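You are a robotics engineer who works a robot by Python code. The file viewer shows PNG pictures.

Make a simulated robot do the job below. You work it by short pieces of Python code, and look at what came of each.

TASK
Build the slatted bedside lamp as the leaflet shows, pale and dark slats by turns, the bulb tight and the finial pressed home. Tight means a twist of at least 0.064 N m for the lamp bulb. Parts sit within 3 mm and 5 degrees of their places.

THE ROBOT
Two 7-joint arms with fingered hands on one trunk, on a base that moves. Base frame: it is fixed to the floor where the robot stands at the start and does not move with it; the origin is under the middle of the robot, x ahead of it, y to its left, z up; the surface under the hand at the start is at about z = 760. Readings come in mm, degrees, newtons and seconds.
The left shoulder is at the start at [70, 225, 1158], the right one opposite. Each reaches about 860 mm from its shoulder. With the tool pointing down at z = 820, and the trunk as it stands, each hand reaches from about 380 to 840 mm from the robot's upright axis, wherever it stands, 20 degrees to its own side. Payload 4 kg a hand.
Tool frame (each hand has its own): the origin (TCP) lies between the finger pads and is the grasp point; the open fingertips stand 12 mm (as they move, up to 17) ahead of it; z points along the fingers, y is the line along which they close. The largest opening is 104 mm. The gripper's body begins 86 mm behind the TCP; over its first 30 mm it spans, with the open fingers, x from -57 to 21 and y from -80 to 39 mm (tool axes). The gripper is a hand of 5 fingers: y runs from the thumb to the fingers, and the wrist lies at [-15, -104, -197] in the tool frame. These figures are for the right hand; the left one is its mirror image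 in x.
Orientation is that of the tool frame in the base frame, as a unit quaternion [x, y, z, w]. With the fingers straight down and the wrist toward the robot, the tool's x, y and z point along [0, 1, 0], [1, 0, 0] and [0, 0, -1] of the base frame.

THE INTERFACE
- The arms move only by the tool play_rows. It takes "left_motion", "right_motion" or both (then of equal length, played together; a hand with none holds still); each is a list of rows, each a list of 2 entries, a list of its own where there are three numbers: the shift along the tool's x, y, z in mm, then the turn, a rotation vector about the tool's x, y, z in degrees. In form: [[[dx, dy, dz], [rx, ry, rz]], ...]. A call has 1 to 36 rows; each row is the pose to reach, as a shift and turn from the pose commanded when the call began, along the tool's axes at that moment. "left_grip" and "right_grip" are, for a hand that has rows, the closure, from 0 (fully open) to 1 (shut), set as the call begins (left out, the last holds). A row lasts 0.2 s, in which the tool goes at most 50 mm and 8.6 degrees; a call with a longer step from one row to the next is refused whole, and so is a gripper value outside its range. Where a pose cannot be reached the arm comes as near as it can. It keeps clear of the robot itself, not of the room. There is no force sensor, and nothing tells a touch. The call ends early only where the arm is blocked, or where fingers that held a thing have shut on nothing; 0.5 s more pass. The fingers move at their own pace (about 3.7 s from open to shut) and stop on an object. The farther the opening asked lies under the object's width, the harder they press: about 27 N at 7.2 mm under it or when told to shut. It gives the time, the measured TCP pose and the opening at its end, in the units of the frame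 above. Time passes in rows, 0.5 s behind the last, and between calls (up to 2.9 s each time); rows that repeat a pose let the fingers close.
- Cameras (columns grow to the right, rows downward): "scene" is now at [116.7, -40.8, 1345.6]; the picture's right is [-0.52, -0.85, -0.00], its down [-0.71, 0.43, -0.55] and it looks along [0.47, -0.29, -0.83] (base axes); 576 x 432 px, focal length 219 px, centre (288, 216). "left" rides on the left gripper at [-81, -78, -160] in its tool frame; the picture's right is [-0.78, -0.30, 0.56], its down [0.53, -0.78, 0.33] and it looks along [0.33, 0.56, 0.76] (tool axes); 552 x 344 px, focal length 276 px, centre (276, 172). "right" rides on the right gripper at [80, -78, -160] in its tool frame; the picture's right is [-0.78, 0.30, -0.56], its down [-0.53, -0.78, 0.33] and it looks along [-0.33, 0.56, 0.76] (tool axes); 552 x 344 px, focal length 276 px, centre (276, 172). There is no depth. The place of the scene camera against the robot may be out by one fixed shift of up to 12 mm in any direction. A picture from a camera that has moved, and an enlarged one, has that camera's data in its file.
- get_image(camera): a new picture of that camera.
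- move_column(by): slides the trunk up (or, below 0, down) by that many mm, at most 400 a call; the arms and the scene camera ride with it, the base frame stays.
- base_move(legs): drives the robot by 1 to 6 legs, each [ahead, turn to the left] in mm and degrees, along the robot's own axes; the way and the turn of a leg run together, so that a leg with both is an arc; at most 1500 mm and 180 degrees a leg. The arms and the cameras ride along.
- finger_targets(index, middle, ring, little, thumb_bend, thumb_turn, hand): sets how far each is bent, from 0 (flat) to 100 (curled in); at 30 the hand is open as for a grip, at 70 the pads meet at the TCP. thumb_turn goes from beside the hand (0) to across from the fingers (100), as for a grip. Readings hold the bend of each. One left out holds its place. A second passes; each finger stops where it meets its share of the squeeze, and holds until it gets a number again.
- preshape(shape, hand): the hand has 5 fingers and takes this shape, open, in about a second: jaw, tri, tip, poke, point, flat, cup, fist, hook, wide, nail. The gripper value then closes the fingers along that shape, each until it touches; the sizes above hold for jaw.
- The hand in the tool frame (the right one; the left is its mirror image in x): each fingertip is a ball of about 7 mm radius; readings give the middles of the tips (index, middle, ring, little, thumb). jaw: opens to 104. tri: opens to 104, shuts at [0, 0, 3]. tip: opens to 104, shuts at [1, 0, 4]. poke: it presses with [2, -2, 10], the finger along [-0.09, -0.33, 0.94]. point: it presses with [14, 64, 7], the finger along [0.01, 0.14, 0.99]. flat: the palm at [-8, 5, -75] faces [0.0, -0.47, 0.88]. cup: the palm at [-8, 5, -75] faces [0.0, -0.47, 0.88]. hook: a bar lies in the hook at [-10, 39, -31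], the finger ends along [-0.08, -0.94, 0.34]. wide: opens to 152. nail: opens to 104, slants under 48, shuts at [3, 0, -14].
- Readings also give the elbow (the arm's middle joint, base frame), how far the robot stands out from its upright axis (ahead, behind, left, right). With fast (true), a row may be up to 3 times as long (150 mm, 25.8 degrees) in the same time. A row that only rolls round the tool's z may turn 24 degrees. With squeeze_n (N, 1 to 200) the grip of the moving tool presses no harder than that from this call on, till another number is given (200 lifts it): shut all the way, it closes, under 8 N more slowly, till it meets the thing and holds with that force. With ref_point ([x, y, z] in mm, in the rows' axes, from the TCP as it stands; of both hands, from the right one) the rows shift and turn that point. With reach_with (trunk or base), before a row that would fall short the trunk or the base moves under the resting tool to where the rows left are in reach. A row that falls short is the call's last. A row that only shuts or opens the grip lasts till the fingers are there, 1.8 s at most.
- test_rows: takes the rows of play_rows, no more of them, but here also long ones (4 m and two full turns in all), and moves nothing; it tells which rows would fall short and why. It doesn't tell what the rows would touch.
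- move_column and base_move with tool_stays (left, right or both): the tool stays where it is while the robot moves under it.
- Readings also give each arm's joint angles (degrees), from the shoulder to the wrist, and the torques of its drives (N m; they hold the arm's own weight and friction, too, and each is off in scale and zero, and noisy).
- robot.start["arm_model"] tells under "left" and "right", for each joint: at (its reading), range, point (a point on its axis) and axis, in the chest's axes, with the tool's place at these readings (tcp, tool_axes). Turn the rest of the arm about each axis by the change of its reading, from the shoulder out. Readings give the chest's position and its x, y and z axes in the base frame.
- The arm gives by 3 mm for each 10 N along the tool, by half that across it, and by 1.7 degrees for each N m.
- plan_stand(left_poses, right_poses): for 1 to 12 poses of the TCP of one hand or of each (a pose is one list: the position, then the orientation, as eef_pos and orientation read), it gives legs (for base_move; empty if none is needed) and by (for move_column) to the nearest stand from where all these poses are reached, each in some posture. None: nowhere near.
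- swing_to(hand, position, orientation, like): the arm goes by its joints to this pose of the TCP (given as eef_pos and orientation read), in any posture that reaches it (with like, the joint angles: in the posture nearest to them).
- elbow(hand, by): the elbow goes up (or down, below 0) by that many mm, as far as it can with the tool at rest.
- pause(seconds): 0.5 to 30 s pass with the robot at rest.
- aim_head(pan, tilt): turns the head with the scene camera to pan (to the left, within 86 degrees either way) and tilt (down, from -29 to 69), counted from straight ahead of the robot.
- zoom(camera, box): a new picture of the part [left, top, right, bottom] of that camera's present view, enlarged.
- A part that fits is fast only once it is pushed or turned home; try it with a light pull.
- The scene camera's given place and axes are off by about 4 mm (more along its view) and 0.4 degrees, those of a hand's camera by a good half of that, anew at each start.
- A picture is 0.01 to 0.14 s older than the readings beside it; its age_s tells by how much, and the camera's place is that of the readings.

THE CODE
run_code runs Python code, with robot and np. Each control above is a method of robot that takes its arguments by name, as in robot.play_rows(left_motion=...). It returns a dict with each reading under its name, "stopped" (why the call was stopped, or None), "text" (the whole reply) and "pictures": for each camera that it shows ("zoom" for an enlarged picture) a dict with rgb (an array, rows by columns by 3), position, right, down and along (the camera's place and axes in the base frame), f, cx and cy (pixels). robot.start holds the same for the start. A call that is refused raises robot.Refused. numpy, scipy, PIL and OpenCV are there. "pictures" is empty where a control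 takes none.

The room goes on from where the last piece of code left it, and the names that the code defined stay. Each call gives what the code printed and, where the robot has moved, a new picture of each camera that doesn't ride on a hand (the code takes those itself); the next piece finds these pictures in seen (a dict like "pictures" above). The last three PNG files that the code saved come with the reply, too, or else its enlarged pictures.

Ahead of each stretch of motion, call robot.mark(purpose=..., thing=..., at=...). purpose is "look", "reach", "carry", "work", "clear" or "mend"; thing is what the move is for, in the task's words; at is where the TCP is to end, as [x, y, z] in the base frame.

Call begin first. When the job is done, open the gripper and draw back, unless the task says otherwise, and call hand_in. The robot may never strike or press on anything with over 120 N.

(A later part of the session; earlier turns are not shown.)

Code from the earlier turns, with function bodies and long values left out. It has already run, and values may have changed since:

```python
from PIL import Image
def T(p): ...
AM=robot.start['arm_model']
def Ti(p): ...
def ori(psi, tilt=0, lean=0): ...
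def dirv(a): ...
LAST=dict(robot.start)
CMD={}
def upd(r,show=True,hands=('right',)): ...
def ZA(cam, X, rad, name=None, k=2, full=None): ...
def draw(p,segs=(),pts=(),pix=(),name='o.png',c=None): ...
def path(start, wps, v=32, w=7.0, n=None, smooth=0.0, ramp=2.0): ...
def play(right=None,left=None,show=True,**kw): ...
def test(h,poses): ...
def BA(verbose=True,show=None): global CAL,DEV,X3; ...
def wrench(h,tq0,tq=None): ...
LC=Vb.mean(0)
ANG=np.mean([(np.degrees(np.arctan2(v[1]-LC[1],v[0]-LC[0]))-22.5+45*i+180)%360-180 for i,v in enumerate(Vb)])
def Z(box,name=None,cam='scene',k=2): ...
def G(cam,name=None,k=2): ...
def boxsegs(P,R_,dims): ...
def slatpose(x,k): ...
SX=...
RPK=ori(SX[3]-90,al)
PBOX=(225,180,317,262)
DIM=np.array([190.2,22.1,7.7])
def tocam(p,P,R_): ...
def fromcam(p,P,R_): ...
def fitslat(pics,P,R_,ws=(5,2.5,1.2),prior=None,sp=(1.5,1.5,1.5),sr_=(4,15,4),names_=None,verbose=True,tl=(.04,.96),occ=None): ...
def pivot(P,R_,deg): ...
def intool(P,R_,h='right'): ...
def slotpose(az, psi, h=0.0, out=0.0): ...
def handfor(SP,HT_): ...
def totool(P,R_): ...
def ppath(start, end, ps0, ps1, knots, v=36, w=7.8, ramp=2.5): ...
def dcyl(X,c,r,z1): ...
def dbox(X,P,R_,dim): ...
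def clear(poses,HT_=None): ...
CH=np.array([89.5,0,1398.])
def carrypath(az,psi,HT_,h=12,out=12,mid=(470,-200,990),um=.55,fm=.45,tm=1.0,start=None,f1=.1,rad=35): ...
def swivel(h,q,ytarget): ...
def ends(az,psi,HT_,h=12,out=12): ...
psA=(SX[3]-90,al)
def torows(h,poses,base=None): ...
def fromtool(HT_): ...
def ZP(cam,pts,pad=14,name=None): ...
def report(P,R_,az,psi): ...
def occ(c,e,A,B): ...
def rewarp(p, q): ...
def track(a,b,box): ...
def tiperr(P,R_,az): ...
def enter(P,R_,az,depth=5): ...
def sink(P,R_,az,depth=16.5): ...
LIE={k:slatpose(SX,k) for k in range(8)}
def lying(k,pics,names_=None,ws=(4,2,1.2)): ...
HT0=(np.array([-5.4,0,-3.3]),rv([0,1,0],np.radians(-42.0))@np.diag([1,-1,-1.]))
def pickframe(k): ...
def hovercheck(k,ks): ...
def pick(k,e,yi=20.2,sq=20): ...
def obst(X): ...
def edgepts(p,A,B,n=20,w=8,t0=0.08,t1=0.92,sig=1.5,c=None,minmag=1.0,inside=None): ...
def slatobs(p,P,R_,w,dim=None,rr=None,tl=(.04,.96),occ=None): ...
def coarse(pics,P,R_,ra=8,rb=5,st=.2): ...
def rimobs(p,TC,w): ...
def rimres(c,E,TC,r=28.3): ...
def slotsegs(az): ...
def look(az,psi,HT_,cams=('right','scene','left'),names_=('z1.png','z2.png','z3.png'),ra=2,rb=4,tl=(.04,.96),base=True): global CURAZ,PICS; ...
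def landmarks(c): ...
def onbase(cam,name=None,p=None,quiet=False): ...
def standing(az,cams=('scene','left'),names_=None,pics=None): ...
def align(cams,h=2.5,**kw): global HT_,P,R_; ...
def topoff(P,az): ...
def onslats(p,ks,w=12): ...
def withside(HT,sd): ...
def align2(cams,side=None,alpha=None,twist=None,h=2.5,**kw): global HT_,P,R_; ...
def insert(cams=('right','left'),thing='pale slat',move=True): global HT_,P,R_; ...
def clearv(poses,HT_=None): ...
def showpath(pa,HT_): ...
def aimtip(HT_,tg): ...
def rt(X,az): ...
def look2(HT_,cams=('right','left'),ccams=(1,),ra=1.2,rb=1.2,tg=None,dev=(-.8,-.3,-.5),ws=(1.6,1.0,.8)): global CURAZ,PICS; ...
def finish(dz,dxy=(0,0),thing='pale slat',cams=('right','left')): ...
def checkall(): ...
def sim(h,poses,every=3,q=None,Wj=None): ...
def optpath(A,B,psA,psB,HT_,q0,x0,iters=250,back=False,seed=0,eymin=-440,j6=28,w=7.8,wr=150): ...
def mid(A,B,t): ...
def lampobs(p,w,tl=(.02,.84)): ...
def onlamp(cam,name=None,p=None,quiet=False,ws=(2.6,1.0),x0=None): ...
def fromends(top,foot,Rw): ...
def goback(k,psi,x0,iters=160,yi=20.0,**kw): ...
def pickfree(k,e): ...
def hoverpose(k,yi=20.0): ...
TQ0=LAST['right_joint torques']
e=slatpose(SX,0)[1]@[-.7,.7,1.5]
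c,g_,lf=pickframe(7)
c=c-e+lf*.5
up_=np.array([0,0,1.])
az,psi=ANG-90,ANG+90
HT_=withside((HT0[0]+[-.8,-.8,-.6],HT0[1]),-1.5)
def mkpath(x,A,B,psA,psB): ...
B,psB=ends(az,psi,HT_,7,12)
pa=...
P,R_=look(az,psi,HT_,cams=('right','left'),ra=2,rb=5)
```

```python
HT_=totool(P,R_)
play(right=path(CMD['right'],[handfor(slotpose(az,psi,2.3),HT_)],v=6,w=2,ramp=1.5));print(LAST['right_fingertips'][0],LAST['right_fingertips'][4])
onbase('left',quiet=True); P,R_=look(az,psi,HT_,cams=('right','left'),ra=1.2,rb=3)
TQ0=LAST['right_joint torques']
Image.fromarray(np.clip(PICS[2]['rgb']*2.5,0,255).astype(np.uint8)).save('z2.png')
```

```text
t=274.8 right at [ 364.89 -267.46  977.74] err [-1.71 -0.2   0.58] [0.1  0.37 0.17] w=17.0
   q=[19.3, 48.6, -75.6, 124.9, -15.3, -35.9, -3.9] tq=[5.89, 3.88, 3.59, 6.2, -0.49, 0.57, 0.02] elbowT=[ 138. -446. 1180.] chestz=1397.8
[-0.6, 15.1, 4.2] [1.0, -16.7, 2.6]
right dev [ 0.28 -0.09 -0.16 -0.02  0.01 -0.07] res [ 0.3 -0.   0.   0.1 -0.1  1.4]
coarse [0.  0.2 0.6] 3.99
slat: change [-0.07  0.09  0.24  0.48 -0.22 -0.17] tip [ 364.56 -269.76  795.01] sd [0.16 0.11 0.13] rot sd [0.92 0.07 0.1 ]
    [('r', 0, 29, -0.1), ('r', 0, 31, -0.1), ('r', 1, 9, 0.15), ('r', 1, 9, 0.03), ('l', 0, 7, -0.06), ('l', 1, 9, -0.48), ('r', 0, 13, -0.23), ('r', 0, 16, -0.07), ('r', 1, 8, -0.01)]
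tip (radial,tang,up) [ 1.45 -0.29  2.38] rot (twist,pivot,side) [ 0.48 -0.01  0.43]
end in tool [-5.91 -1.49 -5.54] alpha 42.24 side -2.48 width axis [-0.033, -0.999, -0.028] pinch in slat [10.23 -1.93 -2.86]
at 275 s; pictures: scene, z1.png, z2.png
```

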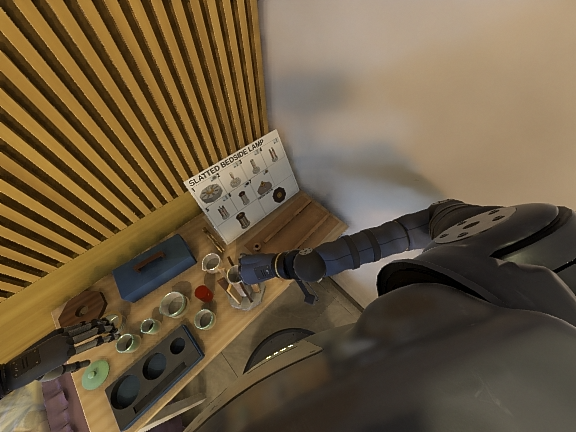

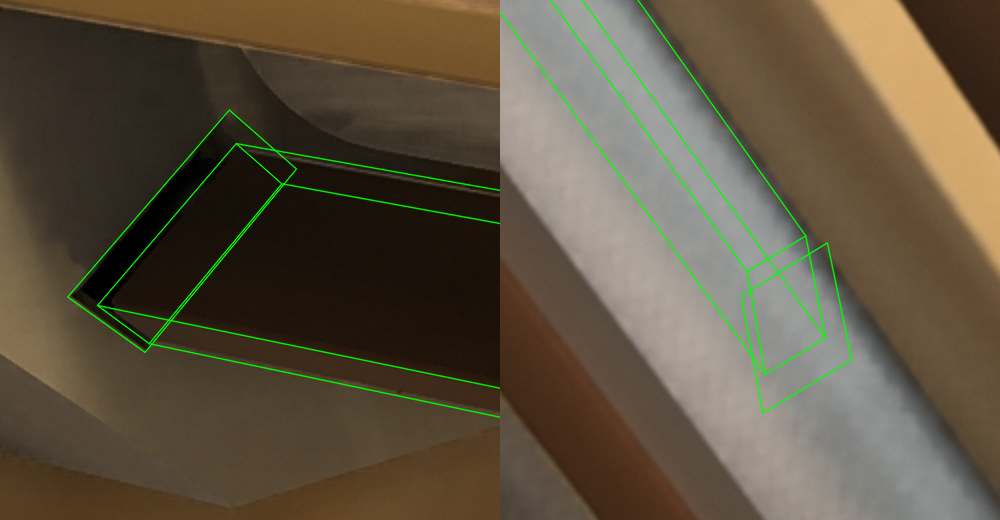

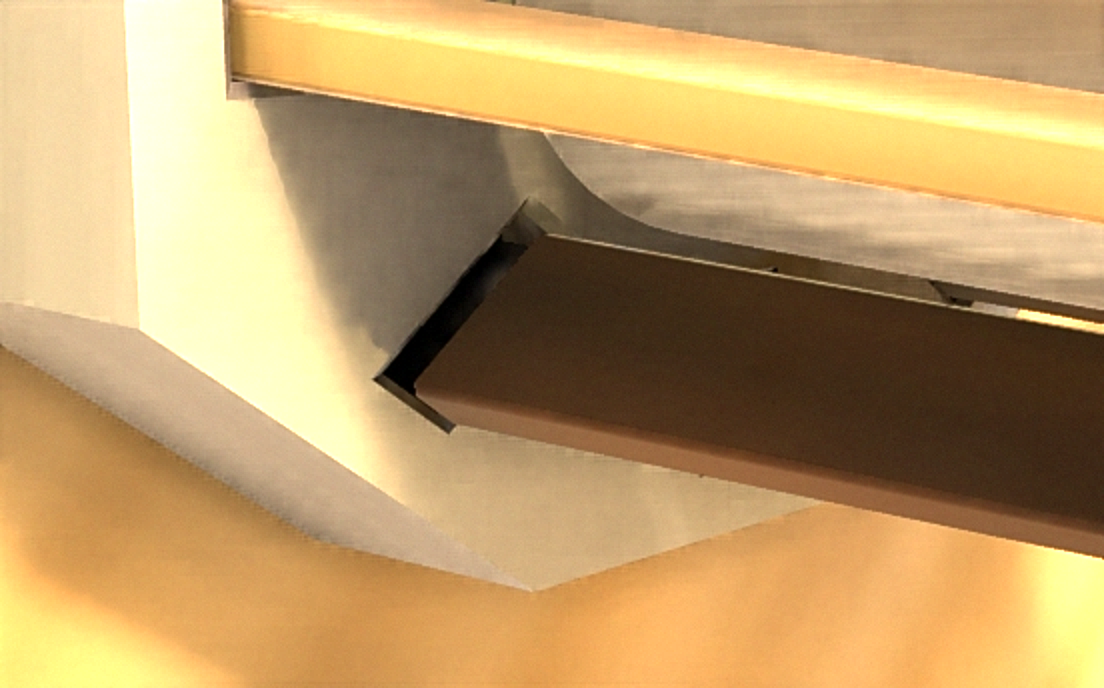

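```python
HT_=totool(P,R_);enter(P,R_,az,depth=5.5);print(wrench('right',TQ0),LAST['right_fingertips'][0],LAST['right_fingertips'][4])
Image.fromarray(np.clip(ZA('right',LC+dirv(az)*45,35)['rgb']*2.5,0,255).astype(np.uint8)).save('z2.png')
```

```text
t=276.1 right at [ 368.27 -266.3   969.39] err [ 0.6  -0.06  0.1 ] [0.09 0.33 0.11] w=17.0
   q=[18.6, 47.6, -75.5, 123.1, -16.3, -34.9, -3.6] tq=[5.96, 3.63, 3.84, 5.87, -0.48, 0.74, 0.07] elbowT=[ 134. -442. 1176.] chestz=1397.8
([0.007, 1.704, 1.972, 0.059], [0.406, 0.942, 1.56, 0.042]) [-0.6, 15.1, 4.2] [1.0, -16.7, 2.6]
at 276 s; pictures: scene, z2.png
```

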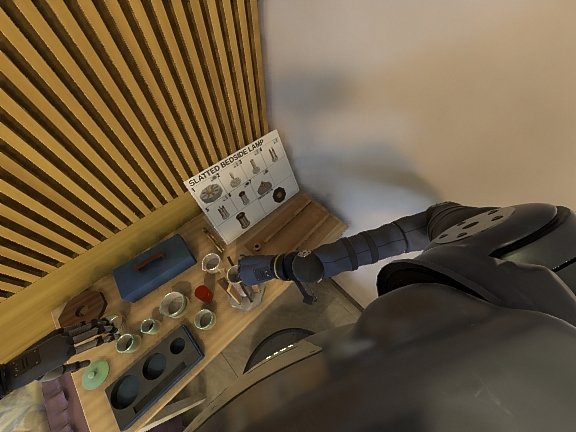

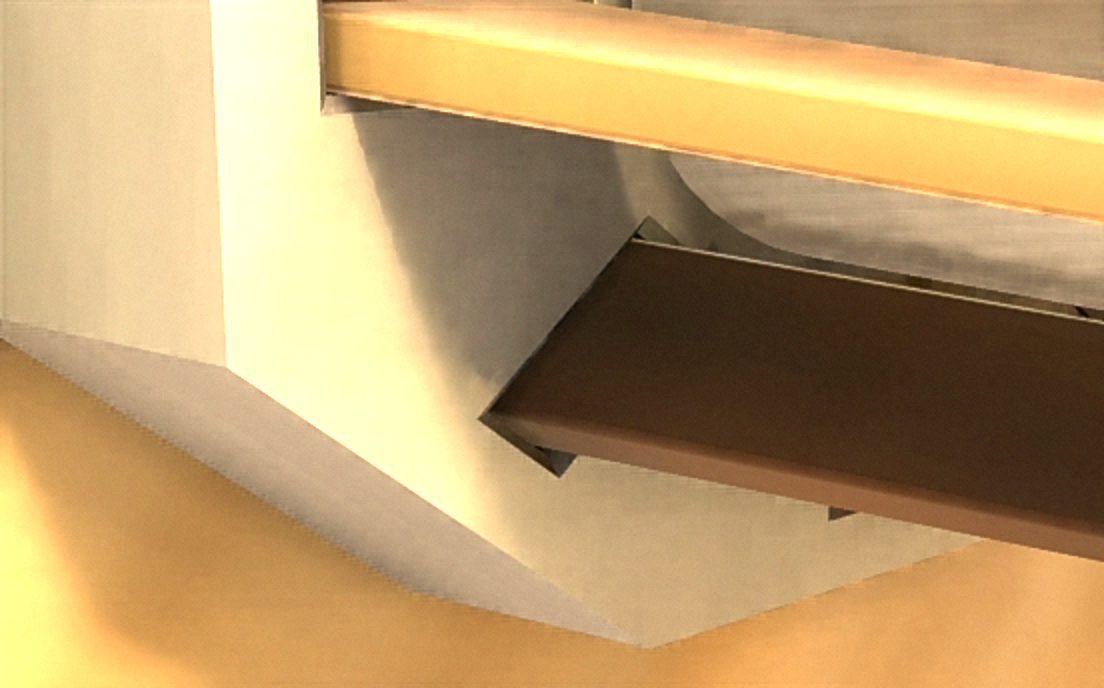

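```python
finish(10,(1.0,0),thing='dark slat')
CAPC=np.array([869.2,57.7,776.8])
pc=ZA('scene',CAPC,130,'z3.png')
```

```text
{'hand-tube': 4.9, 'hand-slats': 6.9}
t=277.5 right at [ 366.46 -268.05  960.05] err [-0.63 -1.    0.76] [0.15 0.3  0.05] w=17.0
   q=[17.6, 47.2, -75.1, 121.4, -17.6, -33.4, -3.1] tq=[5.84, 4.48, 3.67, 6.24, -0.48, 0.56, 0.07] elbowT=[ 133. -439. 1172.] chestz=1397.8
[-0.1, 17.9, 4.6] [0.2, -18.3, 2.7]
at 279 s; pictures: scene, z1.png, z2.png, z3.png
```

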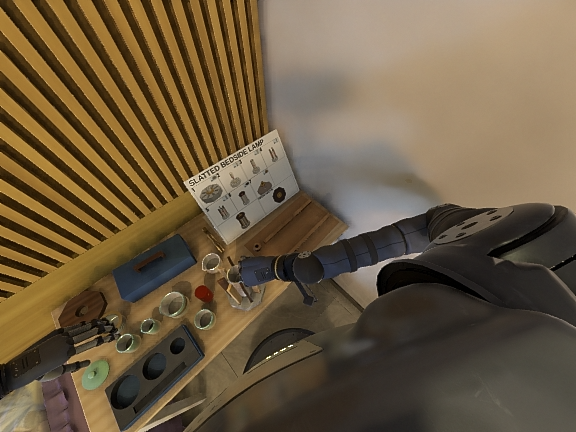

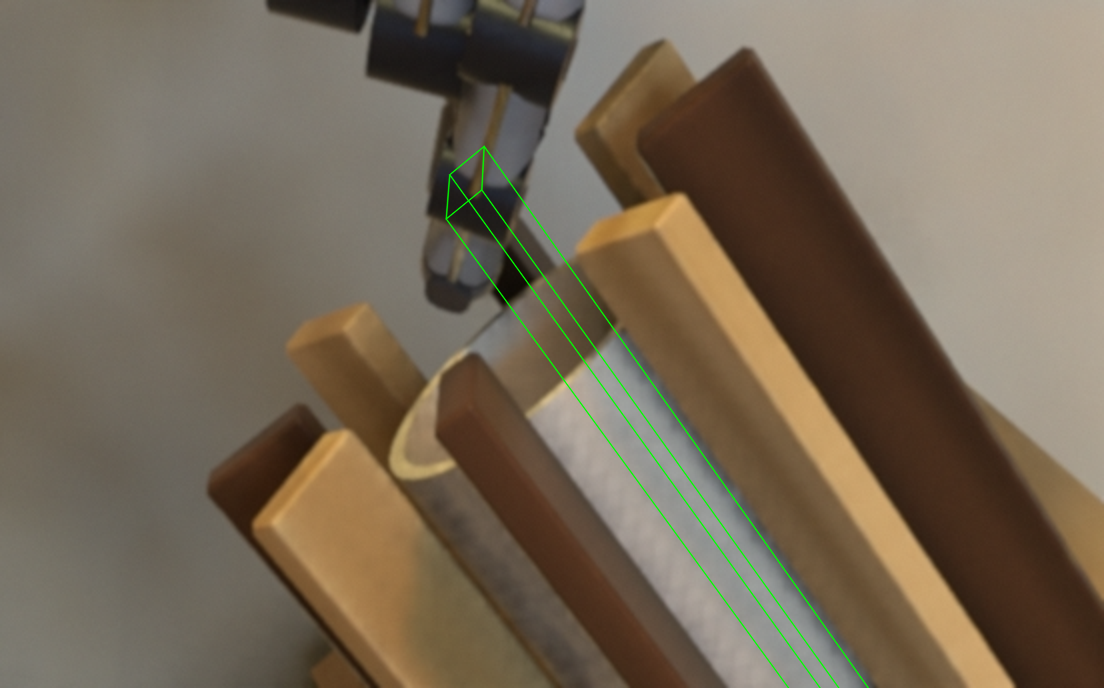

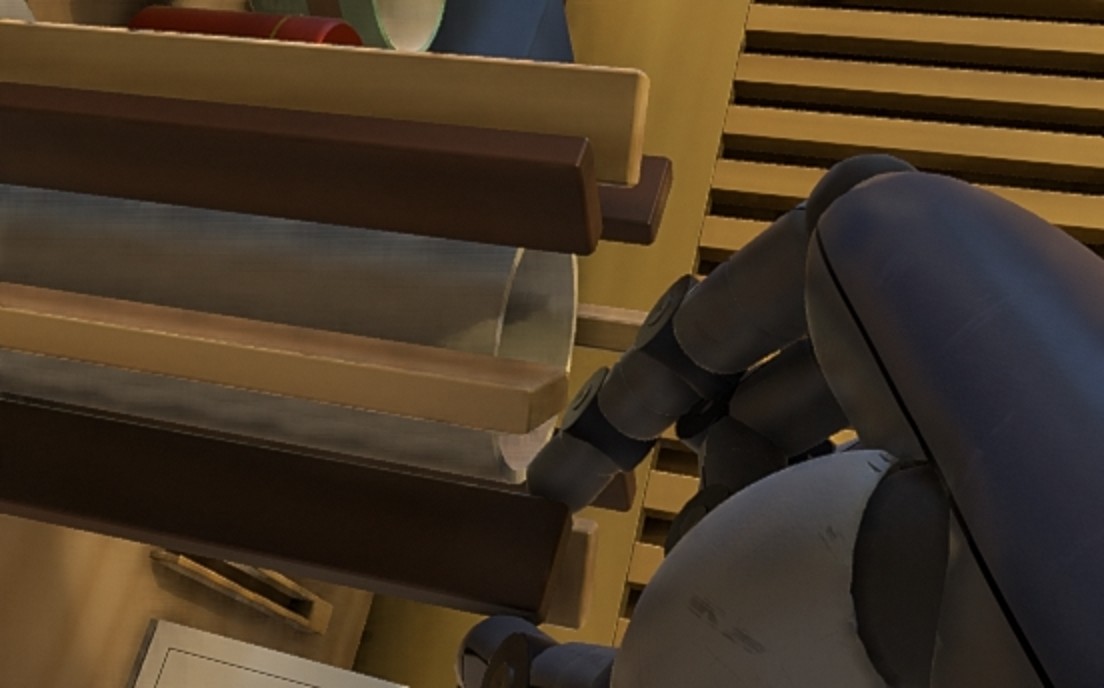

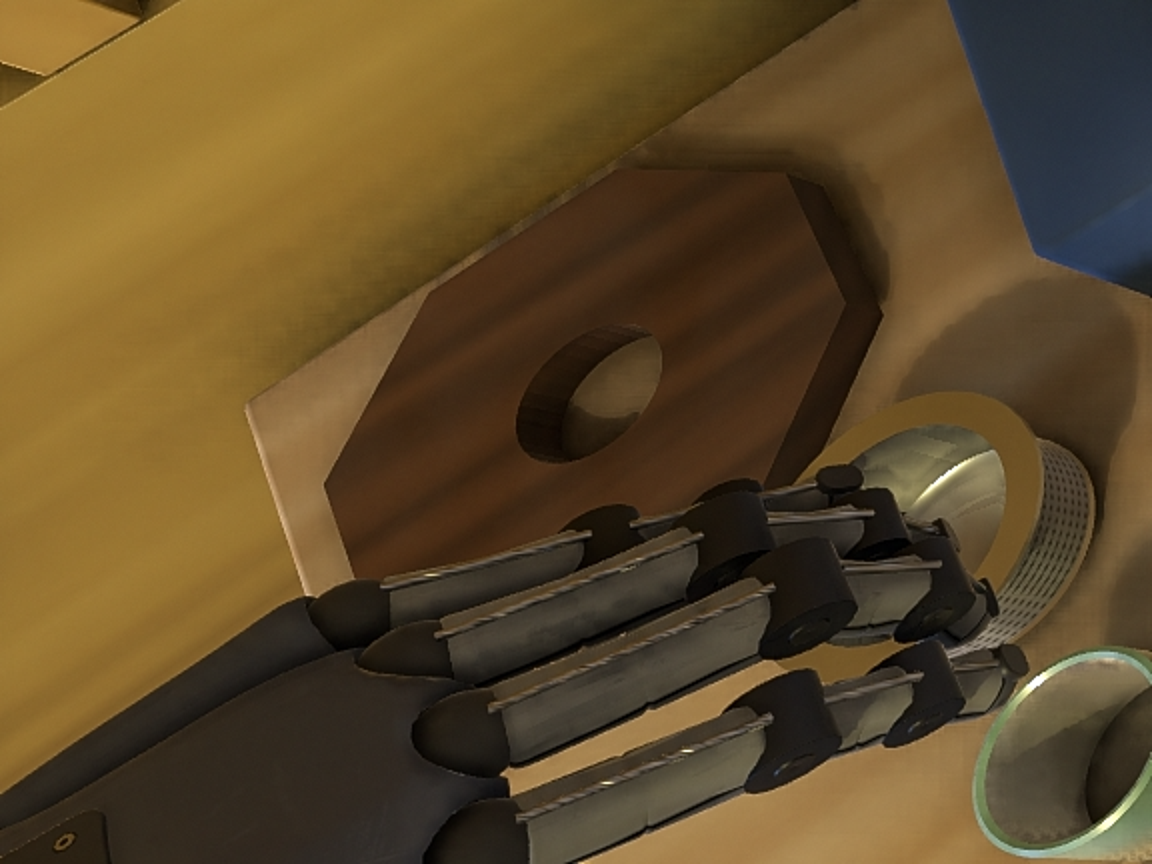

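```python
Z((228,172,292,236),'z1.png',cam='scene');Z((195,172,259,236),'z2.png',cam='scene');G('left','z3.png');
print({k:np.round(v,1) for k,v in X3.items()})
```

```text
{'bA': array([ 465.5, -243.7,  792.6]), 'bB': array([ 436.1, -289.7,  792.6]), 'bC': array([ 382.6, -301.6,  792.6]), 'bD': array([ 336.5, -272.1,  792.6]), 'bE': array([ 324.7, -218.7,  792.6]), 'bF': array([ 354.2, -172.6,  792.6]), 'bG': array([ 407.5, -160.8,  792.6]), 'bH': array([ 453.7, -190.3,  792.6]), 'bDlow': array([ 336.4, -272.5,  759.8]), 'bElow': array([ 324.6, -218.9,  759.4]), 'sock': array([ 395. , -231.2,  820.8]), 'lfTR': array([ 529.6, -804.5, 1023. ]), 'lfBL': array([ 552.3, -356.4,  764.5]), 'lfBLi': array([ 551.5, -366.2,  771.3]), 'lf12': array([ 597.5, -495.9,  919.9]), 'lf5b': array([ 553.4, -474.9,  847.3]), 'lfmid': array([ 474.8, -552. ,  770.8]), 'lf1t': array([ 637.7, -512.5,  995.5]), 'trayNL': array([ 283.9, -310.8,  762.4]), 'trayFL': array([ 489.7, -383.4,  762.4]), 's1fl': array([ 453. , -443.4,  782.2]), 's1fr': array([ 445.7, -463.8,  782.2]), 's2fl': array([ 440.4, -479.4,  782.2]), 's2fr': array([ 433.4, -499.4,  782.2]), 's1nl': array([ 274.7, -380.9,  782.2]), 's1nr': array([ 267.9, -400.6,  782.1]), 's2nl': array([ 262.4, -415.7,  782.2]), 's2nr': array([ 255.3, -435.8,  782.2]), 'tabFL': array([979.8, 106.8, 759.4]), 'c1': array([919.9, 108. , 777.1]), 'c2': array([918.8,   7. , 777.1]), 'c3': array([869.1, -13.5, 777. ]), 'c4': array([818.4,   7.8, 777.1]), 'c5': array([818.3, 107.8, 777.1]), 'c5low': array([820.3, 108.7, 759.5]), 'c4low': array([820.1,   7.8, 759.3]), 'boxFR': array([ 725.9, -303.7,  826.8]), 'boxFL': array([843.3, -88.9, 826.6]), 'boxNL': array([738.7, -31.5, 826.6]), 'boxNLlow': array([737.7, -31.6, 759.6]), 'boxNRlow': array([ 621. ,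 -246.4,  759.6]), 'hL': array([ 762.6, -128.1,  855.8]), 'hR': array([ 715.8, -214.7,  855.5]), 'bulb': array([ 433.6, -394.9,  854.4]), 'fin': array([ 330.2, -358.7,  794.2]), 'c6': array([869.9, 129.1, 777.1]), 'c7': array([940.5,  57.6, 777. ]), 'c8': array([798.3,  56.9, 777.1]), 'trayNR': array([ 164.4, -649.3,  762.4]), 'oct1': array([ 441.9, -631.2,  774. ]), 'oct2': array([ 458.5, -615. ,  792.2]), 'hold': array([ 433.2, -395. ,  782. ])}
at 279 s; pictures: z1.png, z2.png, z3.png
```

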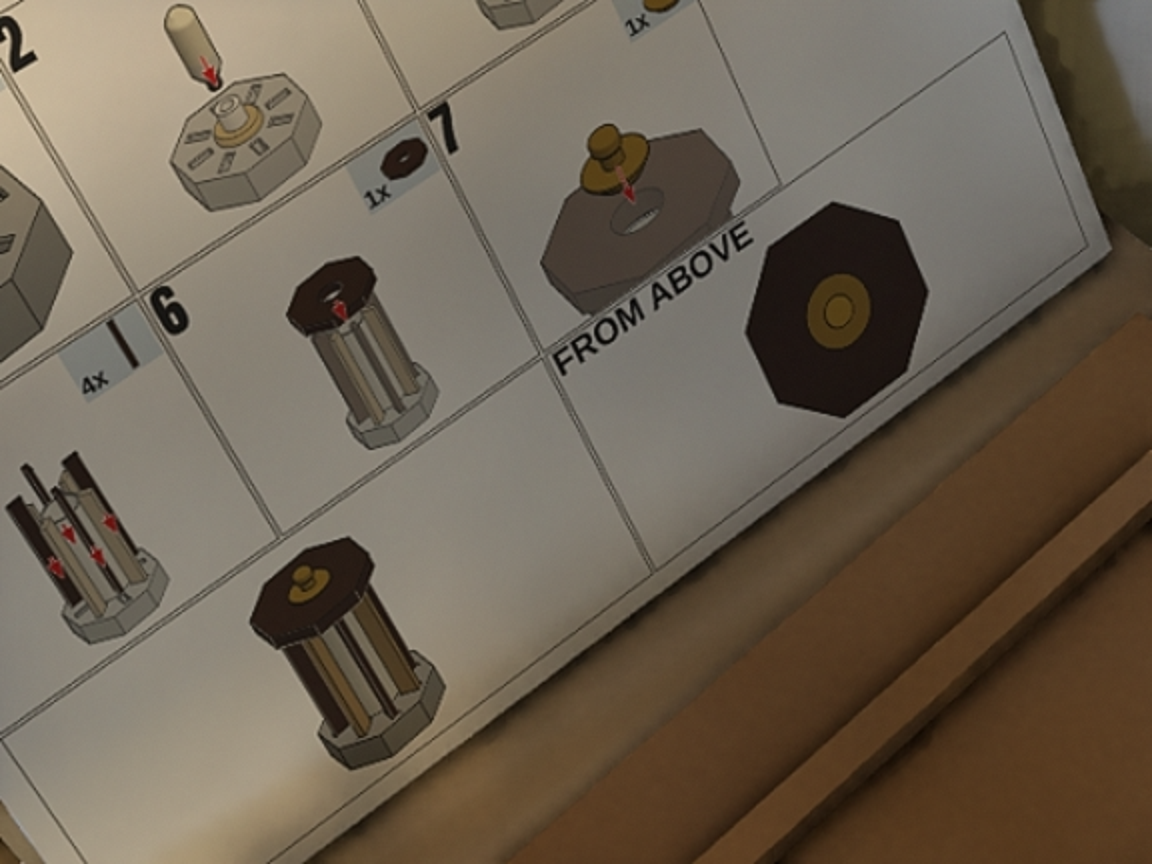

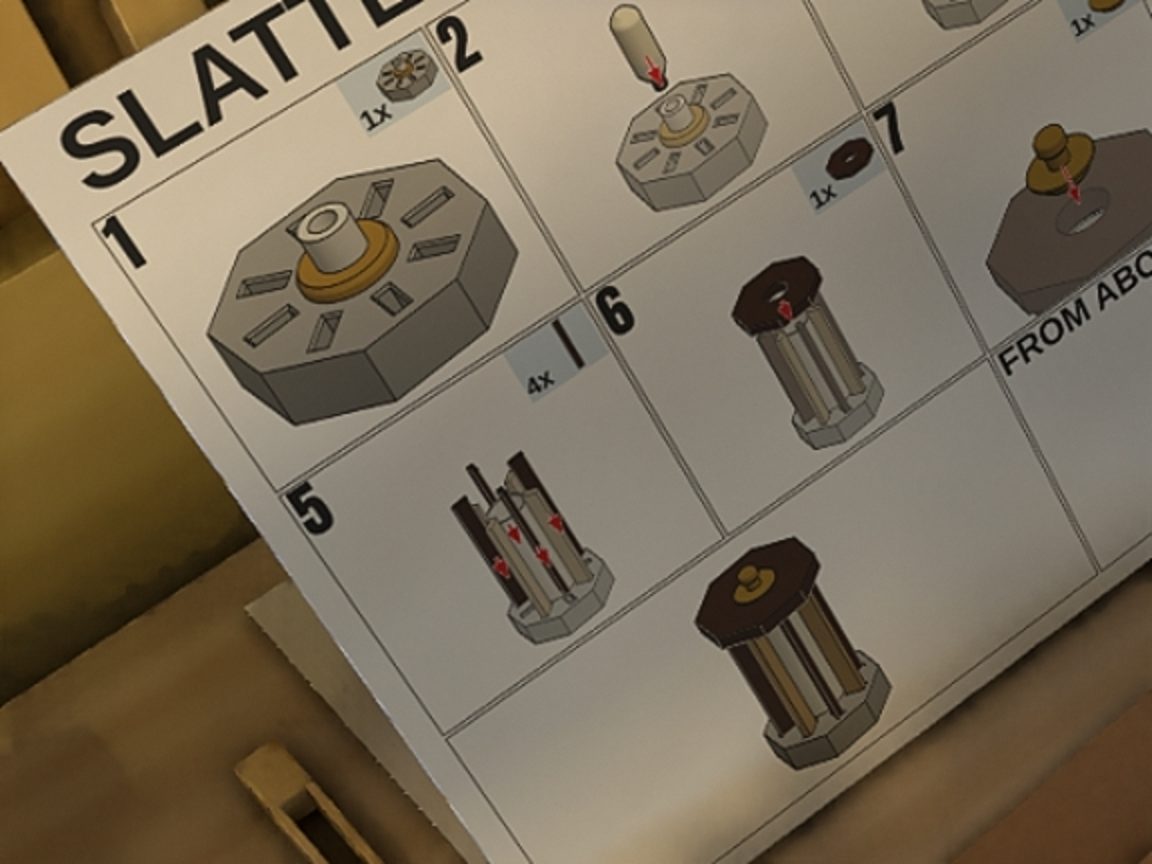

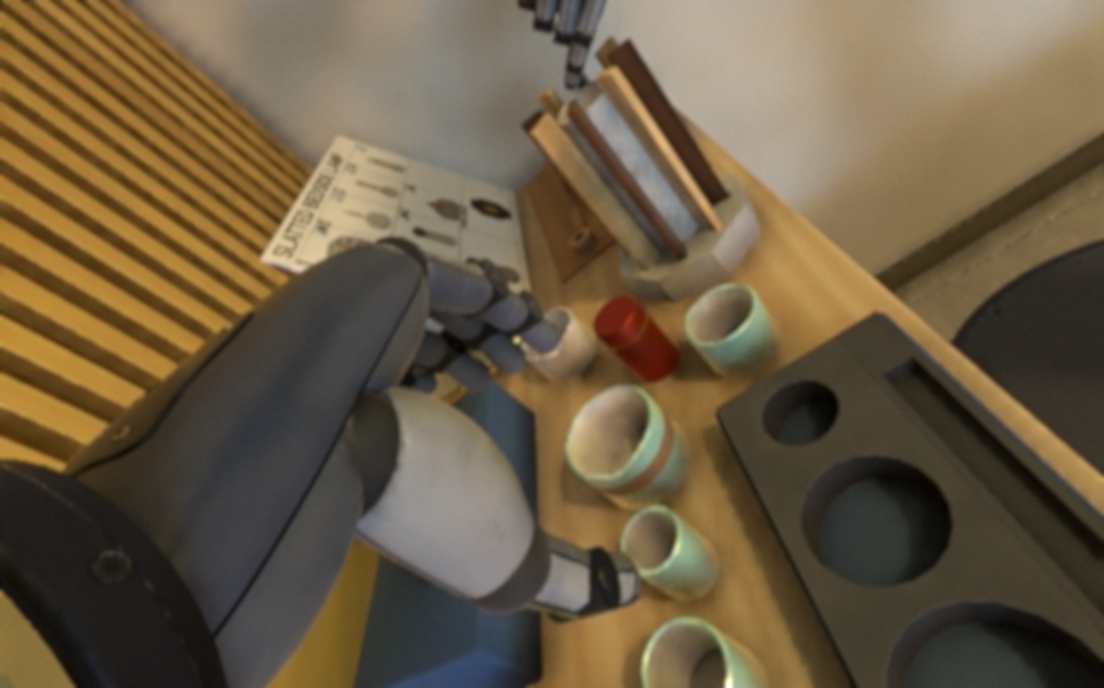

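```python
Pj=np.array(AM['left']['point']);print(np.linalg.norm(Pj[3]-Pj[1]),np.linalg.norm(Pj[5]-Pj[3]),Pj.round(1))
print(CH,{k:v for k,v in LAST.items() if k not in('pictures','text')})
for pt_ in ['c1','c2','c3','c7']: print(pt_,T(X3[pt_]))
```

```text
330.6788321014818 310.5711512681112 [[ 69.8 155.2   0.1]
 [ 69.8 225.2   0. ]
 [165.8 245.6 -13.3]
 [394.6 276.4 -35.1]
 [433.7 194.6   9.7]
 [475.4  13.8 109.7]
 [508.5  13.8  65.8]]
[  89.5    0.  1398. ] {'stopped': None, 't': 278.6, 'left_eef_pos': [591.6, 64.2, 965.5], 'left_orientation': [0.961, -0.215, -0.038, 0.169], 'left_grip_width': 79.7, 'left_shape': 'jaw', 'left_bend': [40.0, 40.0, 40.0, 40.0, 40.0, 99.0], 'left_fingertips': [[-7.0, 46.0, 4.0], [11.3, 46.2, 4.2], [26.4, 46.2, 0.3], [43.2, 47.8, -13.7], [-0.4, -47.6, 2.3]], 'left_joint angles': [28.8, 75.4, -68.5, 86.5, 150.1, -53.6, -116.4], 'left_joint torques': [7.07, 16.05, 2.87, 3.17, 0.31, -0.39, 0.05], 'left_elbow': [498.1, 371.8, 1313.0], 'right_eef_pos': [366.9, -267.9, 960.6], 'right_orientation': [0.289, 0.869, -0.109, 0.387], 'right_grip_width': 20.8, 'right_shape': 'tip', 'right_bend': [61.0, 99.0, 100.0, 100.0, 61.0, 100.0], 'right_fingertips': [[-0.1, 17.9, 4.6], [-8.2, -3.7, -56.4], [-25.9, -4.4, -61.6], [-36.7, -7.5, -68.7], [0.2, -18.3, 2.7]], 'right_joint angles': [17.6, 47.3, -75.1, 121.4, -17.6, -33.4, -3.1], 'right_joint torques': [6.42, 4.09, 3.54, 5.82, -0.38, 0.64, 0.06], 'right_elbow': [-48.6, -456.0, 1171.9], 'trunk travel left (down, up)': [-893.0, 47.0], 'robot x, y, heading': [91.5, 1.6, -34.6], 'stands out': [436.0, 270.0, 601.0, 525.0], 'chest position': [90.0, -0.0, 1397.8], 'chest axes': [[0.8208, -0.5712, -0.0001], [0.5712, 0.8208, -0.0001], [0.0002, 0.0, 1.0]], 'head pan, tilt': [-31.4, 56.4], 'arm_model': {'left': {'at':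 [82.06, 11.93, -60.15, 92.86, 45.31, -105.09, 62.68], 'range': [[-66.0, 170.0], [-23.0, 147.0], [-147.0, 147.0], [2.0, 144.0], [-164.0, 164.0], [-115.0, 115.0], [-172.0, 172.0]], 'point': [[69.8, 155.2, 0.1], [69.8, 225.2, 0.0], [165.8, 245.6, -13.3], [394.6, 276.4, -35.1], [433.7, 194.6, 9.7], [475.4, 13.8, 109.7], [508.5, 13.8, 65.8]], 'axis': [[0.0, -1.0, 0.0002], [0.1379, 0.0002, 0.9904], [-0.9691, -0.2066, 0.135], [-0.0178, -0.4871, -0.8732], [-0.1975, 0.8578, -0.4745], [-0.7093, -0.4592, -0.5349], [-0.602, -0.0003, 0.7985]], 'slides': [False, False, False, False, False, False, False], 'tcp': [579.9, -1.2, -87.5], 'tool_axes': [[-0.0004, 1.0, 0.0001], [1.0, 0.0004, 0.0002], [0.0002, 0.0001, -1.0]]}, 'right': {'at': [-30.49, 52.91, 68.8, 137.39, 78.81, -97.85, 12.03], 'range': [[-66.0, 170.0], [-23.0, 147.0], [-147.0, 147.0], [2.0, 144.0], [-164.0, 164.0], [-115.0, 115.0], [-172.0, 172.0]], 'point': [[69.8, -154.8, 0.1], [69.8, -224.8, 0.1], [39.5, -303.8, -51.3], [-17.3, -499.3, -162.2], [57.3, -497.9, -93.8], [203.0, -454.4, 52.1], [236.1, -454.3, 8.1]], 'axis': [[0.0, -1.0, 0.0002], [-0.8618, 0.0001, 0.5073], [-0.3059, -0.7978, -0.5196], [-0.6571, -0.218, 0.7216], [0.6915, 0.2065, 0.6922], [0.1667, -0.978, 0.1253], [0.6019, 0.0003, -0.7986]], 'slides': [False, False, False, False, False, False, False], 'tcp': [307.5, -439.3, -145.2], 'tool_axes': [[-0.0002, 1.0, 0.0002], [1.0, 0.0002, 0.0], [0.0, 0.0002, -1.0]]}}, "right joints allow a turn about the tool's z of": [50.0, -200.0], "left joints allow a turn about the tool's z of": [110.0, -70.0], 'right hand out of reach, approached as far as the arm can': 'row 1'}
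c1 [804.52 458.84 777.07]
c2 [843.01 365.42 777.1 ]
c3 [805.3  327.19 777.01]
c7 [843.2  420.46 777.03]
at 279 s; pictures: none, as the robot has not moved
```

```python
CH0=CH.copy();DZ=-185
CANG=22.4
V=np.array([X3['c%d'%i] for i in range(1,9)]);CAPC=V.mean(0);an=np.degrees(np.arctan2(*(V-CAPC)[:,1::-1].T));CANG=float(np.mean((an+22.5)%45));print(CAPC,CANG,np.linalg.norm(V-CAPC,axis=1).mean()*np.cos(np.pi/8))
psg=CANG-90;TILT=8
RG=ori(psg,TILT);PG=CAPC+dirv(psg)*40+[0,0,-5]
CH=CH0.copy()
pl=path(CMD['left'],[(PG+[0,0,55-DZ],RG)],v=30,w=6);s=sim('left',pl,3);print(s)
CH=CH0+[0,0,DZ]
p2=path((PG+[0,0,55],RG),[(PG,RG)],v=15);s2=sim('left',p2,2,s['q']);print(s2)
for pp_ in (ANG-45,ANG-90,ANG):
    RP=ori(pp_,TILT);PP=LC+dirv(pp_)*43+[0,0,170]
    p3=path((PG,RG),[(PG+[0,0,100],RG),(PP+[60,60,50],RP),(PP,RP)]);print(round(pp_),sim('left',p3,8,s2['q']))
CH=CH0.copy()
FIN=X3['fin']
for ps_,tl_,off in [(54.5,-48,(0,0)),(54.5,-48,(-40,30)),(60,-48,(-30,20)),(45,-48,(-40,0))]:
    p0,R0=CMD['right'];tg=np.r_[FIN[:2]+off,850-DZ];R1=ori(ps_,tl_)
    pr=path(CMD['right'],[(p0+[0,0,25],R0,10),(tg,R1)],v=20);cam=tg+[0,0,DZ]+R1@[81,-78,-161];al_=R1@[-.33,.56,.76];d=LC+[0,0,168]-cam
    print(ps_,off,sim('right',pr,0),cam.round(),'off axis: right',np.degrees(np.arctan2(d@(R1@[-.78,.3,-.56]),d@al_)).round(),'down',np.degrees(np.arctan2(d@(R1@[-.53,-.78,.33]),d@al_)).round(),np.linalg.norm(d).round())
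```

```text
[869.16  57.58 777.06] 22.374598281439788 65.78536686625637
0 [  29.   75.  -68.   86.  150.  -53. -115.] 0.0 el [ 317.  537. 1312.] wr [ 544.  456. 1117.]
3 [ 37.  73. -69.  81. 143. -47. -99.] 0.0 el [ 334.  530. 1312.] wr [ 587.  459. 1147.]
6 [ 48.  68. -73.  73. 130. -41. -79.] 0.0 el [ 365.  512. 1309.] wr [ 639.  452. 1176.]
9 [ 60.  60. -79.  60. 114. -38. -58.] 0.0 el [ 412.  476. 1311.] wr [ 700.  436. 1202.]
11 [ 64.  55. -81.  54. 110. -38. -52.] 0.001 el [ 431.  458. 1312.] wr [ 723.  429. 1210.]
{'ey': 458, 'er': np.float64(0.001), 'mg': 14, 'j6': 38, 'dq': 7, 'q': array([ 64.,  55., -81.,  54., 110., -38., -52.]), 'wr': 625}
0 [ 64.  55. -81.  53. 110. -38. -53.] 0.001 el [ 431.  457. 1125.] wr [ 723.  429. 1021.]
2 [ 61.  53. -80.  49. 112. -37. -57.] 0.0 el [ 435.  447. 1111.] wr [723. 429. 997.]
4 [ 58.  50. -78.  44. 115. -36. -62.] 0.0 el [ 438.  435. 1097.] wr [723. 429. 973.]
5 [ 58.  49. -78.  44. 115. -36. -62.] 0.0 el [ 439.  433. 1095.] wr [723. 429. 969.]
{'ey': 433, 'er': np.float64(0.001), 'mg': 42, 'j6': 36, 'dq': 3, 'q': array([ 58.,  49., -78.,  44., 115., -36., -62.]), 'wr': 752}
0 [ 59.  50. -78.  45. 114. -37. -61.] 0.0 el [ 438.  437. 1099.] wr [723. 429. 977.]
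8 [ 77.  67. -91.  95.  82. -40. -10.] 0.0 el [ 396.  503. 1179.] wr [ 641.  325. 1110.]
16 [ 83.  55. -89. 127.  57. -61.  34.] 0.0 el [ 450.  453. 1187.] wr [ 504.  147. 1178.]
24 [ 81.  21. -92. 124.  44. -77.  59.] 0.0 el [ 522.  273. 1161.] wr [ 408.  -15. 1160.]
-81 {'ey': 273, 'er': np.float64(0.0), 'mg': 13, 'j6': 37, 'dq': 8, 'q': array([ 81.,  21., -92., 124.,  44., -77.,  59.]), 'wr': 329}
0 [ 59.  50. -79.  45. 114. -37. -61.] 0.0 el [ 438.  438. 1100.] wr [723. 429. 977.]
8 [ 74.  68. -87.  92.  96. -42. -34.] 0.0 el [ 394.  504. 1174.] wr [ 649.  338. 1110.]
16 [ 81.  58. -87. 121.  87. -51. -17.] 0.0 el [ 439.  465. 1185.] wr [ 537.  171. 1177.]
24 [ 81.  27. -91. 120.  70. -53.   4.] 0.0 el [ 517.  306. 1164.] wr [ 452.    2. 1160.]
-126 {'ey': 306, 'er': np.float64(0.0), 'mg': 19, 'j6': 37, 'dq': 8, 'q': array([ 81.,  27., -91., 120.,  70., -53.,   4.]), 'wr': 371}
0 [ 59.  50. -78.  45. 114. -37. -61.] 0.0 el [ 438.  437. 1099.] wr [723. 429. 977.]
8 [ 79.  67. -93.  99.  66. -43.  16.] 0.0 el [ 398.  502. 1184.] wr [ 628.  306. 1112.]
16 [ 84.  45. -89. 129.  47. -89.  75.] 0.0 el [ 484.  403. 1186.] wr [ 472.   93. 1185.]
23 [  81.   12.  -92.  119.   45. -107.   99.] 0.0 el [ 523.  221. 1160.] wr [ 389.  -59. 1160.]
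-36 {'ey': 221, 'er': np.float64(0.0), 'mg': 8, 'j6': 37, 'dq': 14, 'q': array([  81.,   12.,  -92.,  119.,   45., -107.,   99.]), 'wr': 320}
54.5 (0, 0) {'ey': -507, 'er': np.float64(0.001), 'mg': 12, 'j6': 26, 'dq': 3, 'q': array([ 27.,  69., -74., 132.,  -3., -26.,  -5.]), 'wr': 294} [ 143. -321.  898.] off axis: right 32.0 down -17.0 272.0
54.5 (-40, 30) {'ey': -508, 'er': np.float64(0.001), 'mg': 6, 'j6': 29, 'dq': 4, 'q': array([ 16.,  71., -71., 138., -16., -29.,   1.]), 'wr': 294} [ 103. -291.  898.] off axis: right 29.0 down -8.0 301.0
60 (-30, 20) {'ey': -514, 'er': np.float64(0.001), 'mg': 9, 'j6': 21, 'dq': 4, 'q': array([ 24.,  73., -75., 135.,  -7., -21.,  -5.]), 'wr': 294} [ 111. -319.  898.] off axis: right 29.0 down -8.0 301.0
45 (-40, 0) {'ey': -506, 'er': np.float64(0.001), 'mg': 6, 'j6': 33, 'dq': 4, 'q': array([ 12.,  71., -66., 138., -20., -35.,   9.]), 'wr': 294} [ 112. -291.  898.] off axis: right 32.0 down -19.0 293.0
at 279 s; pictures: none, as the robot has not moved
```

```python
CR_={'r':np.array([-.78,.3,-.56]),'d':np.array([-.53,-.78,.33]),'a':np.array([-.33,.56,.76])}
def viewcost(x,show=False):
    p0,R0=CMD['right'];tg=np.r_[x[:2],x[2]-DZ];R1=ori(*x[3:6])
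    pr=path(CMD['right'],[(p0+[0,0,24],R0,10),(tg,R1)],v=24,w=6);s=sim('right',pr,0)
    cam=x[:3]+R1@[81,-78,-161];D=np.array([LC+dirv(a)*70+[0,0,h] for a in range(0,360,45) for h in (150,215)])-cam
    z=D@(R1@CR_['a']);u=D@(R1@CR_['r'])/z;v=D@(R1@CR_['d'])/z
    cv=clearv([(x[:3],R1),(x[:3]+[0,0,60],R1),(x[:3]+[0,0,120],R1)]);el=np.degrees(np.arctan2(961-cam[2],np.linalg.norm((LC-cam)[:2])))
    c=len(pr)*.5+np.linalg.norm(x[:2]-FIN[:2])*.03+max(0,-448-s['ey'])*.5+max(0,12-s['mg'])+200*(np.maximum(0,np.abs(u)-.95).max()+np.maximum(0,np.abs(v)-.58).max())+1000*(z.min()<0)+max(0,16-el)*1.0+s['er']*500
    c+=sum(max(0,28-d.min()) for d in cv.values())+max(0,20-clearv(pr[5:])['hand-slats'].min())+max(0,190-np.linalg.norm((cam-CH)[:2]))*.3
    if show: print(np.round(x),round(c,1),len(pr),s,'cam',cam.round(),'elev',round(el),np.abs(u).max().round(2),np.abs(v).max().round(2),{n:round(float(d.min())) for n,d in cv.items() if d.min()<60})
    return c,pr
for x0 in ([330,-330,830,50,-48,0],[300,-280,820,35,-48,0],[330,-340,835,50,-48,15]):
    rs=np.random.RandomState(0);x=np.array(x0,float);b=viewcost(x)[0]
    for i in range(500):
        y=x+np.array([15,15,8,5,5,5])*rs.randn(6)*(rs.rand(6)<.5)*(1 if i<300 else .5);c=viewcost(y)[0]
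        if c<b: x,b=y,c
    viewcost(x,True)
```

```text
[ 293. -351.  825.   43.  -72.  -17.] 6.6 10 {'ey': -448, 'er': np.float64(0.001), 'mg': 18, 'j6': 22, 'dq': 24, 'q': array([ -25.,   51.,  -40.,  119., -108.,  -31.,   65.]), 'wr': 291} cam [ 122. -268.  778.] elev 34 0.84 0.58 {'hand-fin': 30, 'hand-table': 48, 'hand-slats': 58}
[ 299. -301.  827.   47.  -66.   -2.] 6.5 8 {'ey': -448, 'er': np.float64(0.001), 'mg': 14, 'j6': 33, 'dq': 15, 'q': array([ -9.,  55., -61., 129., -65., -37.,  17.]), 'wr': 260} cam [ 115. -233.  814.] elev 28 0.95 0.29 {'hand-tube': 53, 'hand-base': 33, 'hand-fin': 48, 'hand-table': 53, 'hand-slats': 28}
[ 332. -358.  837.   48.  -76.  -14.] 5.6 10 {'ey': -448, 'er': np.float64(0.001), 'mg': 19, 'j6': 15, 'dq': 30, 'q': array([ -18.,   49.,  -41.,  117., -111.,  -25.,   66.]), 'wr': 294} cam [ 157. -291.  778.] elev 37 0.93 0.56 {'hand-base': 53, 'hand-fin': 28, 'hand-table': 59, 'hand-slats': 33}
at 279 s; pictures: none, as the robot has not moved
```

```python
xv=np.array([300,-318,828,47,-66,-6.]);c,pr=viewcost(xv,True);qv=sim('right',pr,0)['q']
CH=CH0+[0,0,DZ]
for ps_ in (-30,0,20,40):
    Rf=ori(ps_);Pf=np.r_[FIN[:2],782]
    p1=path((xv[:3],ori(*xv[3:])),[(Pf+[0,0,40],Rf),(Pf,Rf,10)],v=24,w=7.5);s=sim('right',p1,0,qv)
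    p2=path((Pf,Rf),[(Pf+[0,0,200],Rf),(np.r_[LC[:2],1015],Rf),(np.r_[LC[:2],975],Rf,10)]);s2=sim('right',p2,0,s['q'])
    print(ps_,len(p1),s,'\n   ',s2,{n:round(float(d.min())) for n,d in clearv(p1).items() if d.min()<60})
CH=CH0.copy()
```

```text
[ 300. -318.  828.   47.  -66.   -6.] 8.5 9 {'ey': -452, 'er': np.float64(0.001), 'mg': 16, 'j6': 30, 'dq': 14, 'q': array([-13.,  56., -54., 128., -71., -31.,  27.]), 'wr': 282} cam [ 116. -251.  811.] elev 28 0.93 0.37 {'hand-base': 40, 'hand-fin': 38, 'hand-table': 53, 'hand-slats': 34}
-30 19 {'ey': -450, 'er': np.float64(0.001), 'mg': 9, 'j6': 32, 'dq': 7, 'q': array([ -2.,  32., -33., 125.,   2., -74.,  40.]), 'wr': 268} 
    {'ey': -406, 'er': np.float64(0.004), 'mg': 0, 'j6': 76, 'dq': 15, 'q': array([  67.,   22.,  -80.,  135.,   37., -111.,   92.]), 'wr': 281} {'hand-tube': 33, 'hand-base': 40, 'hand-fin': -5, 'hand-table': 8, 'hand-slats': 5, 'hand-holder': 55}
0 17 {'ey': -466, 'er': np.float64(0.001), 'mg': 9, 'j6': 31, 'dq': 11, 'q': array([ 14.,  52., -50., 122.,  28., -53.,  25.]), 'wr': 282} 
    {'ey': -485, 'er': np.float64(0.001), 'mg': 3, 'j6': 54, 'dq': 7, 'q': array([ 47.,  27., -58., 137.,  36., -99.,  47.]), 'wr': 316} {'hand-tube': 52, 'hand-base': 40, 'hand-fin': -5, 'hand-table': 8, 'hand-slats': 25, 'hand-holder': 57}
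20 16 {'ey': -492, 'er': np.float64(0.001), 'mg': 10, 'j6': 31, 'dq': 15, 'q': array([ 30.,  57., -65., 117.,  50., -42.,   2.]), 'wr': 284} 
    {'ey': -509, 'er': np.float64(0.001), 'mg': 8, 'j6': 43, 'dq': 7, 'q': array([ 56.,  36., -64., 134.,  53., -80.,  32.]), 'wr': 351} {'hand-tube': 53, 'hand-base': 38, 'hand-fin': -5, 'hand-table': 8, 'hand-slats': 26, 'hand-holder': 50}
40 15 {'ey': -504, 'er': np.float64(0.001), 'mg': 10, 'j6': 31, 'dq': 18, 'q': array([ 47.,  58., -82., 110.,  77., -38., -30.]), 'wr': 285} 
    {'ey': -515, 'er': np.float64(0.001), 'mg': 15, 'j6': 39, 'dq': 7, 'q': array([ 70.,  41., -76., 128.,  72., -63.,  10.]), 'wr': 388} {'hand-tube': 55, 'hand-base': 32, 'hand-fin': -5, 'hand-table': 8, 'hand-slats': 28, 'hand-holder': 47}
at 279 s; pictures: none, as the robot has not moved
```

```python
PG=CAPC+dirv(psg)*42.7+[0,0,-4]
pl=path(CMD['left'],[(PG+[0,0,58-DZ],RG)],v=32,w=6)
p0,R0=CMD['right'];pr=path(CMD['right'],[(p0+[0,0,24],R0,9),(np.r_[xv[:2],xv[2]-DZ],ori(*xv[3:]))],v=18,w=4,n=len(pl),smooth=1)
print(len(pl),sim('right',pr,0),np.round(clearv(pr)['hand-slats']))
if test('left',pl) and test('right',pr):
    robot.mark(purpose='reach',thing='cap',at=PG.round().tolist())
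    upd(robot.preshape(shape='tri',hand='left'),hands=('left',))
    play(left=pl,right=pr,left_grip=0.39)
    print(LAST['left_fingertips'])
    pL=G('left','z1.png');ZA('scene',LC+[0,0,80],110,'z2.png');G('right','z3.png')
```

```text
12 {'ey': -452, 'er': np.float64(0.001), 'mg': 16, 'j6': 30, 'dq': 9, 'q': array([-13.,  56., -54., 128., -71., -31.,  27.]), 'wr': 282} [-4. -4.  1.  8. 15. 21. 26. 34. 44. 55. 61. 65.]
12 rows: every row is in reach
12 rows: every row is in reach
t=279.5 left pos [591.6  64.2 965.5] err [-0.37  0.43  0.5 ] [ 0.05 -0.   -0.23] w=95.3
   q=[28.8, 75.4, -68.5, 86.5, 150.2, -53.6, -116.5] tq=[6.95, 16.73, 2.97, 3.51, 0.28, -0.36, 0.08] elbowT=[ 313.  537. 1313.] chestz=1397.8
t=282.5 right at [ 299.3  -317.02 1015.22] err [-0.7   0.98  2.22] [0.01 0.22 0.24] w=22.0
   q=[-10.9, 57.2, -56.6, 128.4, -69.9, -32.1, 27.4] tq=[2.75, 5.89, 2.09, 6.1, -0.45, -0.23, 0.03] elbowT=[  24. -457. 1208.] chestz=1398.0
t=282.5 left at [ 885.66   18.98 1018.09] err [0.25 0.89 2.03] [ 0.22 -0.02 -0.04] w=64.6
   q=[65.5, 55.5, -82.6, 53.9, 109.9, -38.7, -51.6] tq=[13.62, 8.7, 3.2, 2.36, -0.15, 1.21, 0.1] elbowT=[ 434.  455. 1315.] chestz=1398.0
[[-8.5, 39.0, 3.9], [9.0, 38.1, 4.4], [25.0, -6.3, -54.9], [35.9, -7.8, -61.6], [0.0, -40.0, 2.8]]
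at 283 s; pictures: scene, z1.png, z2.png, z3.png
```

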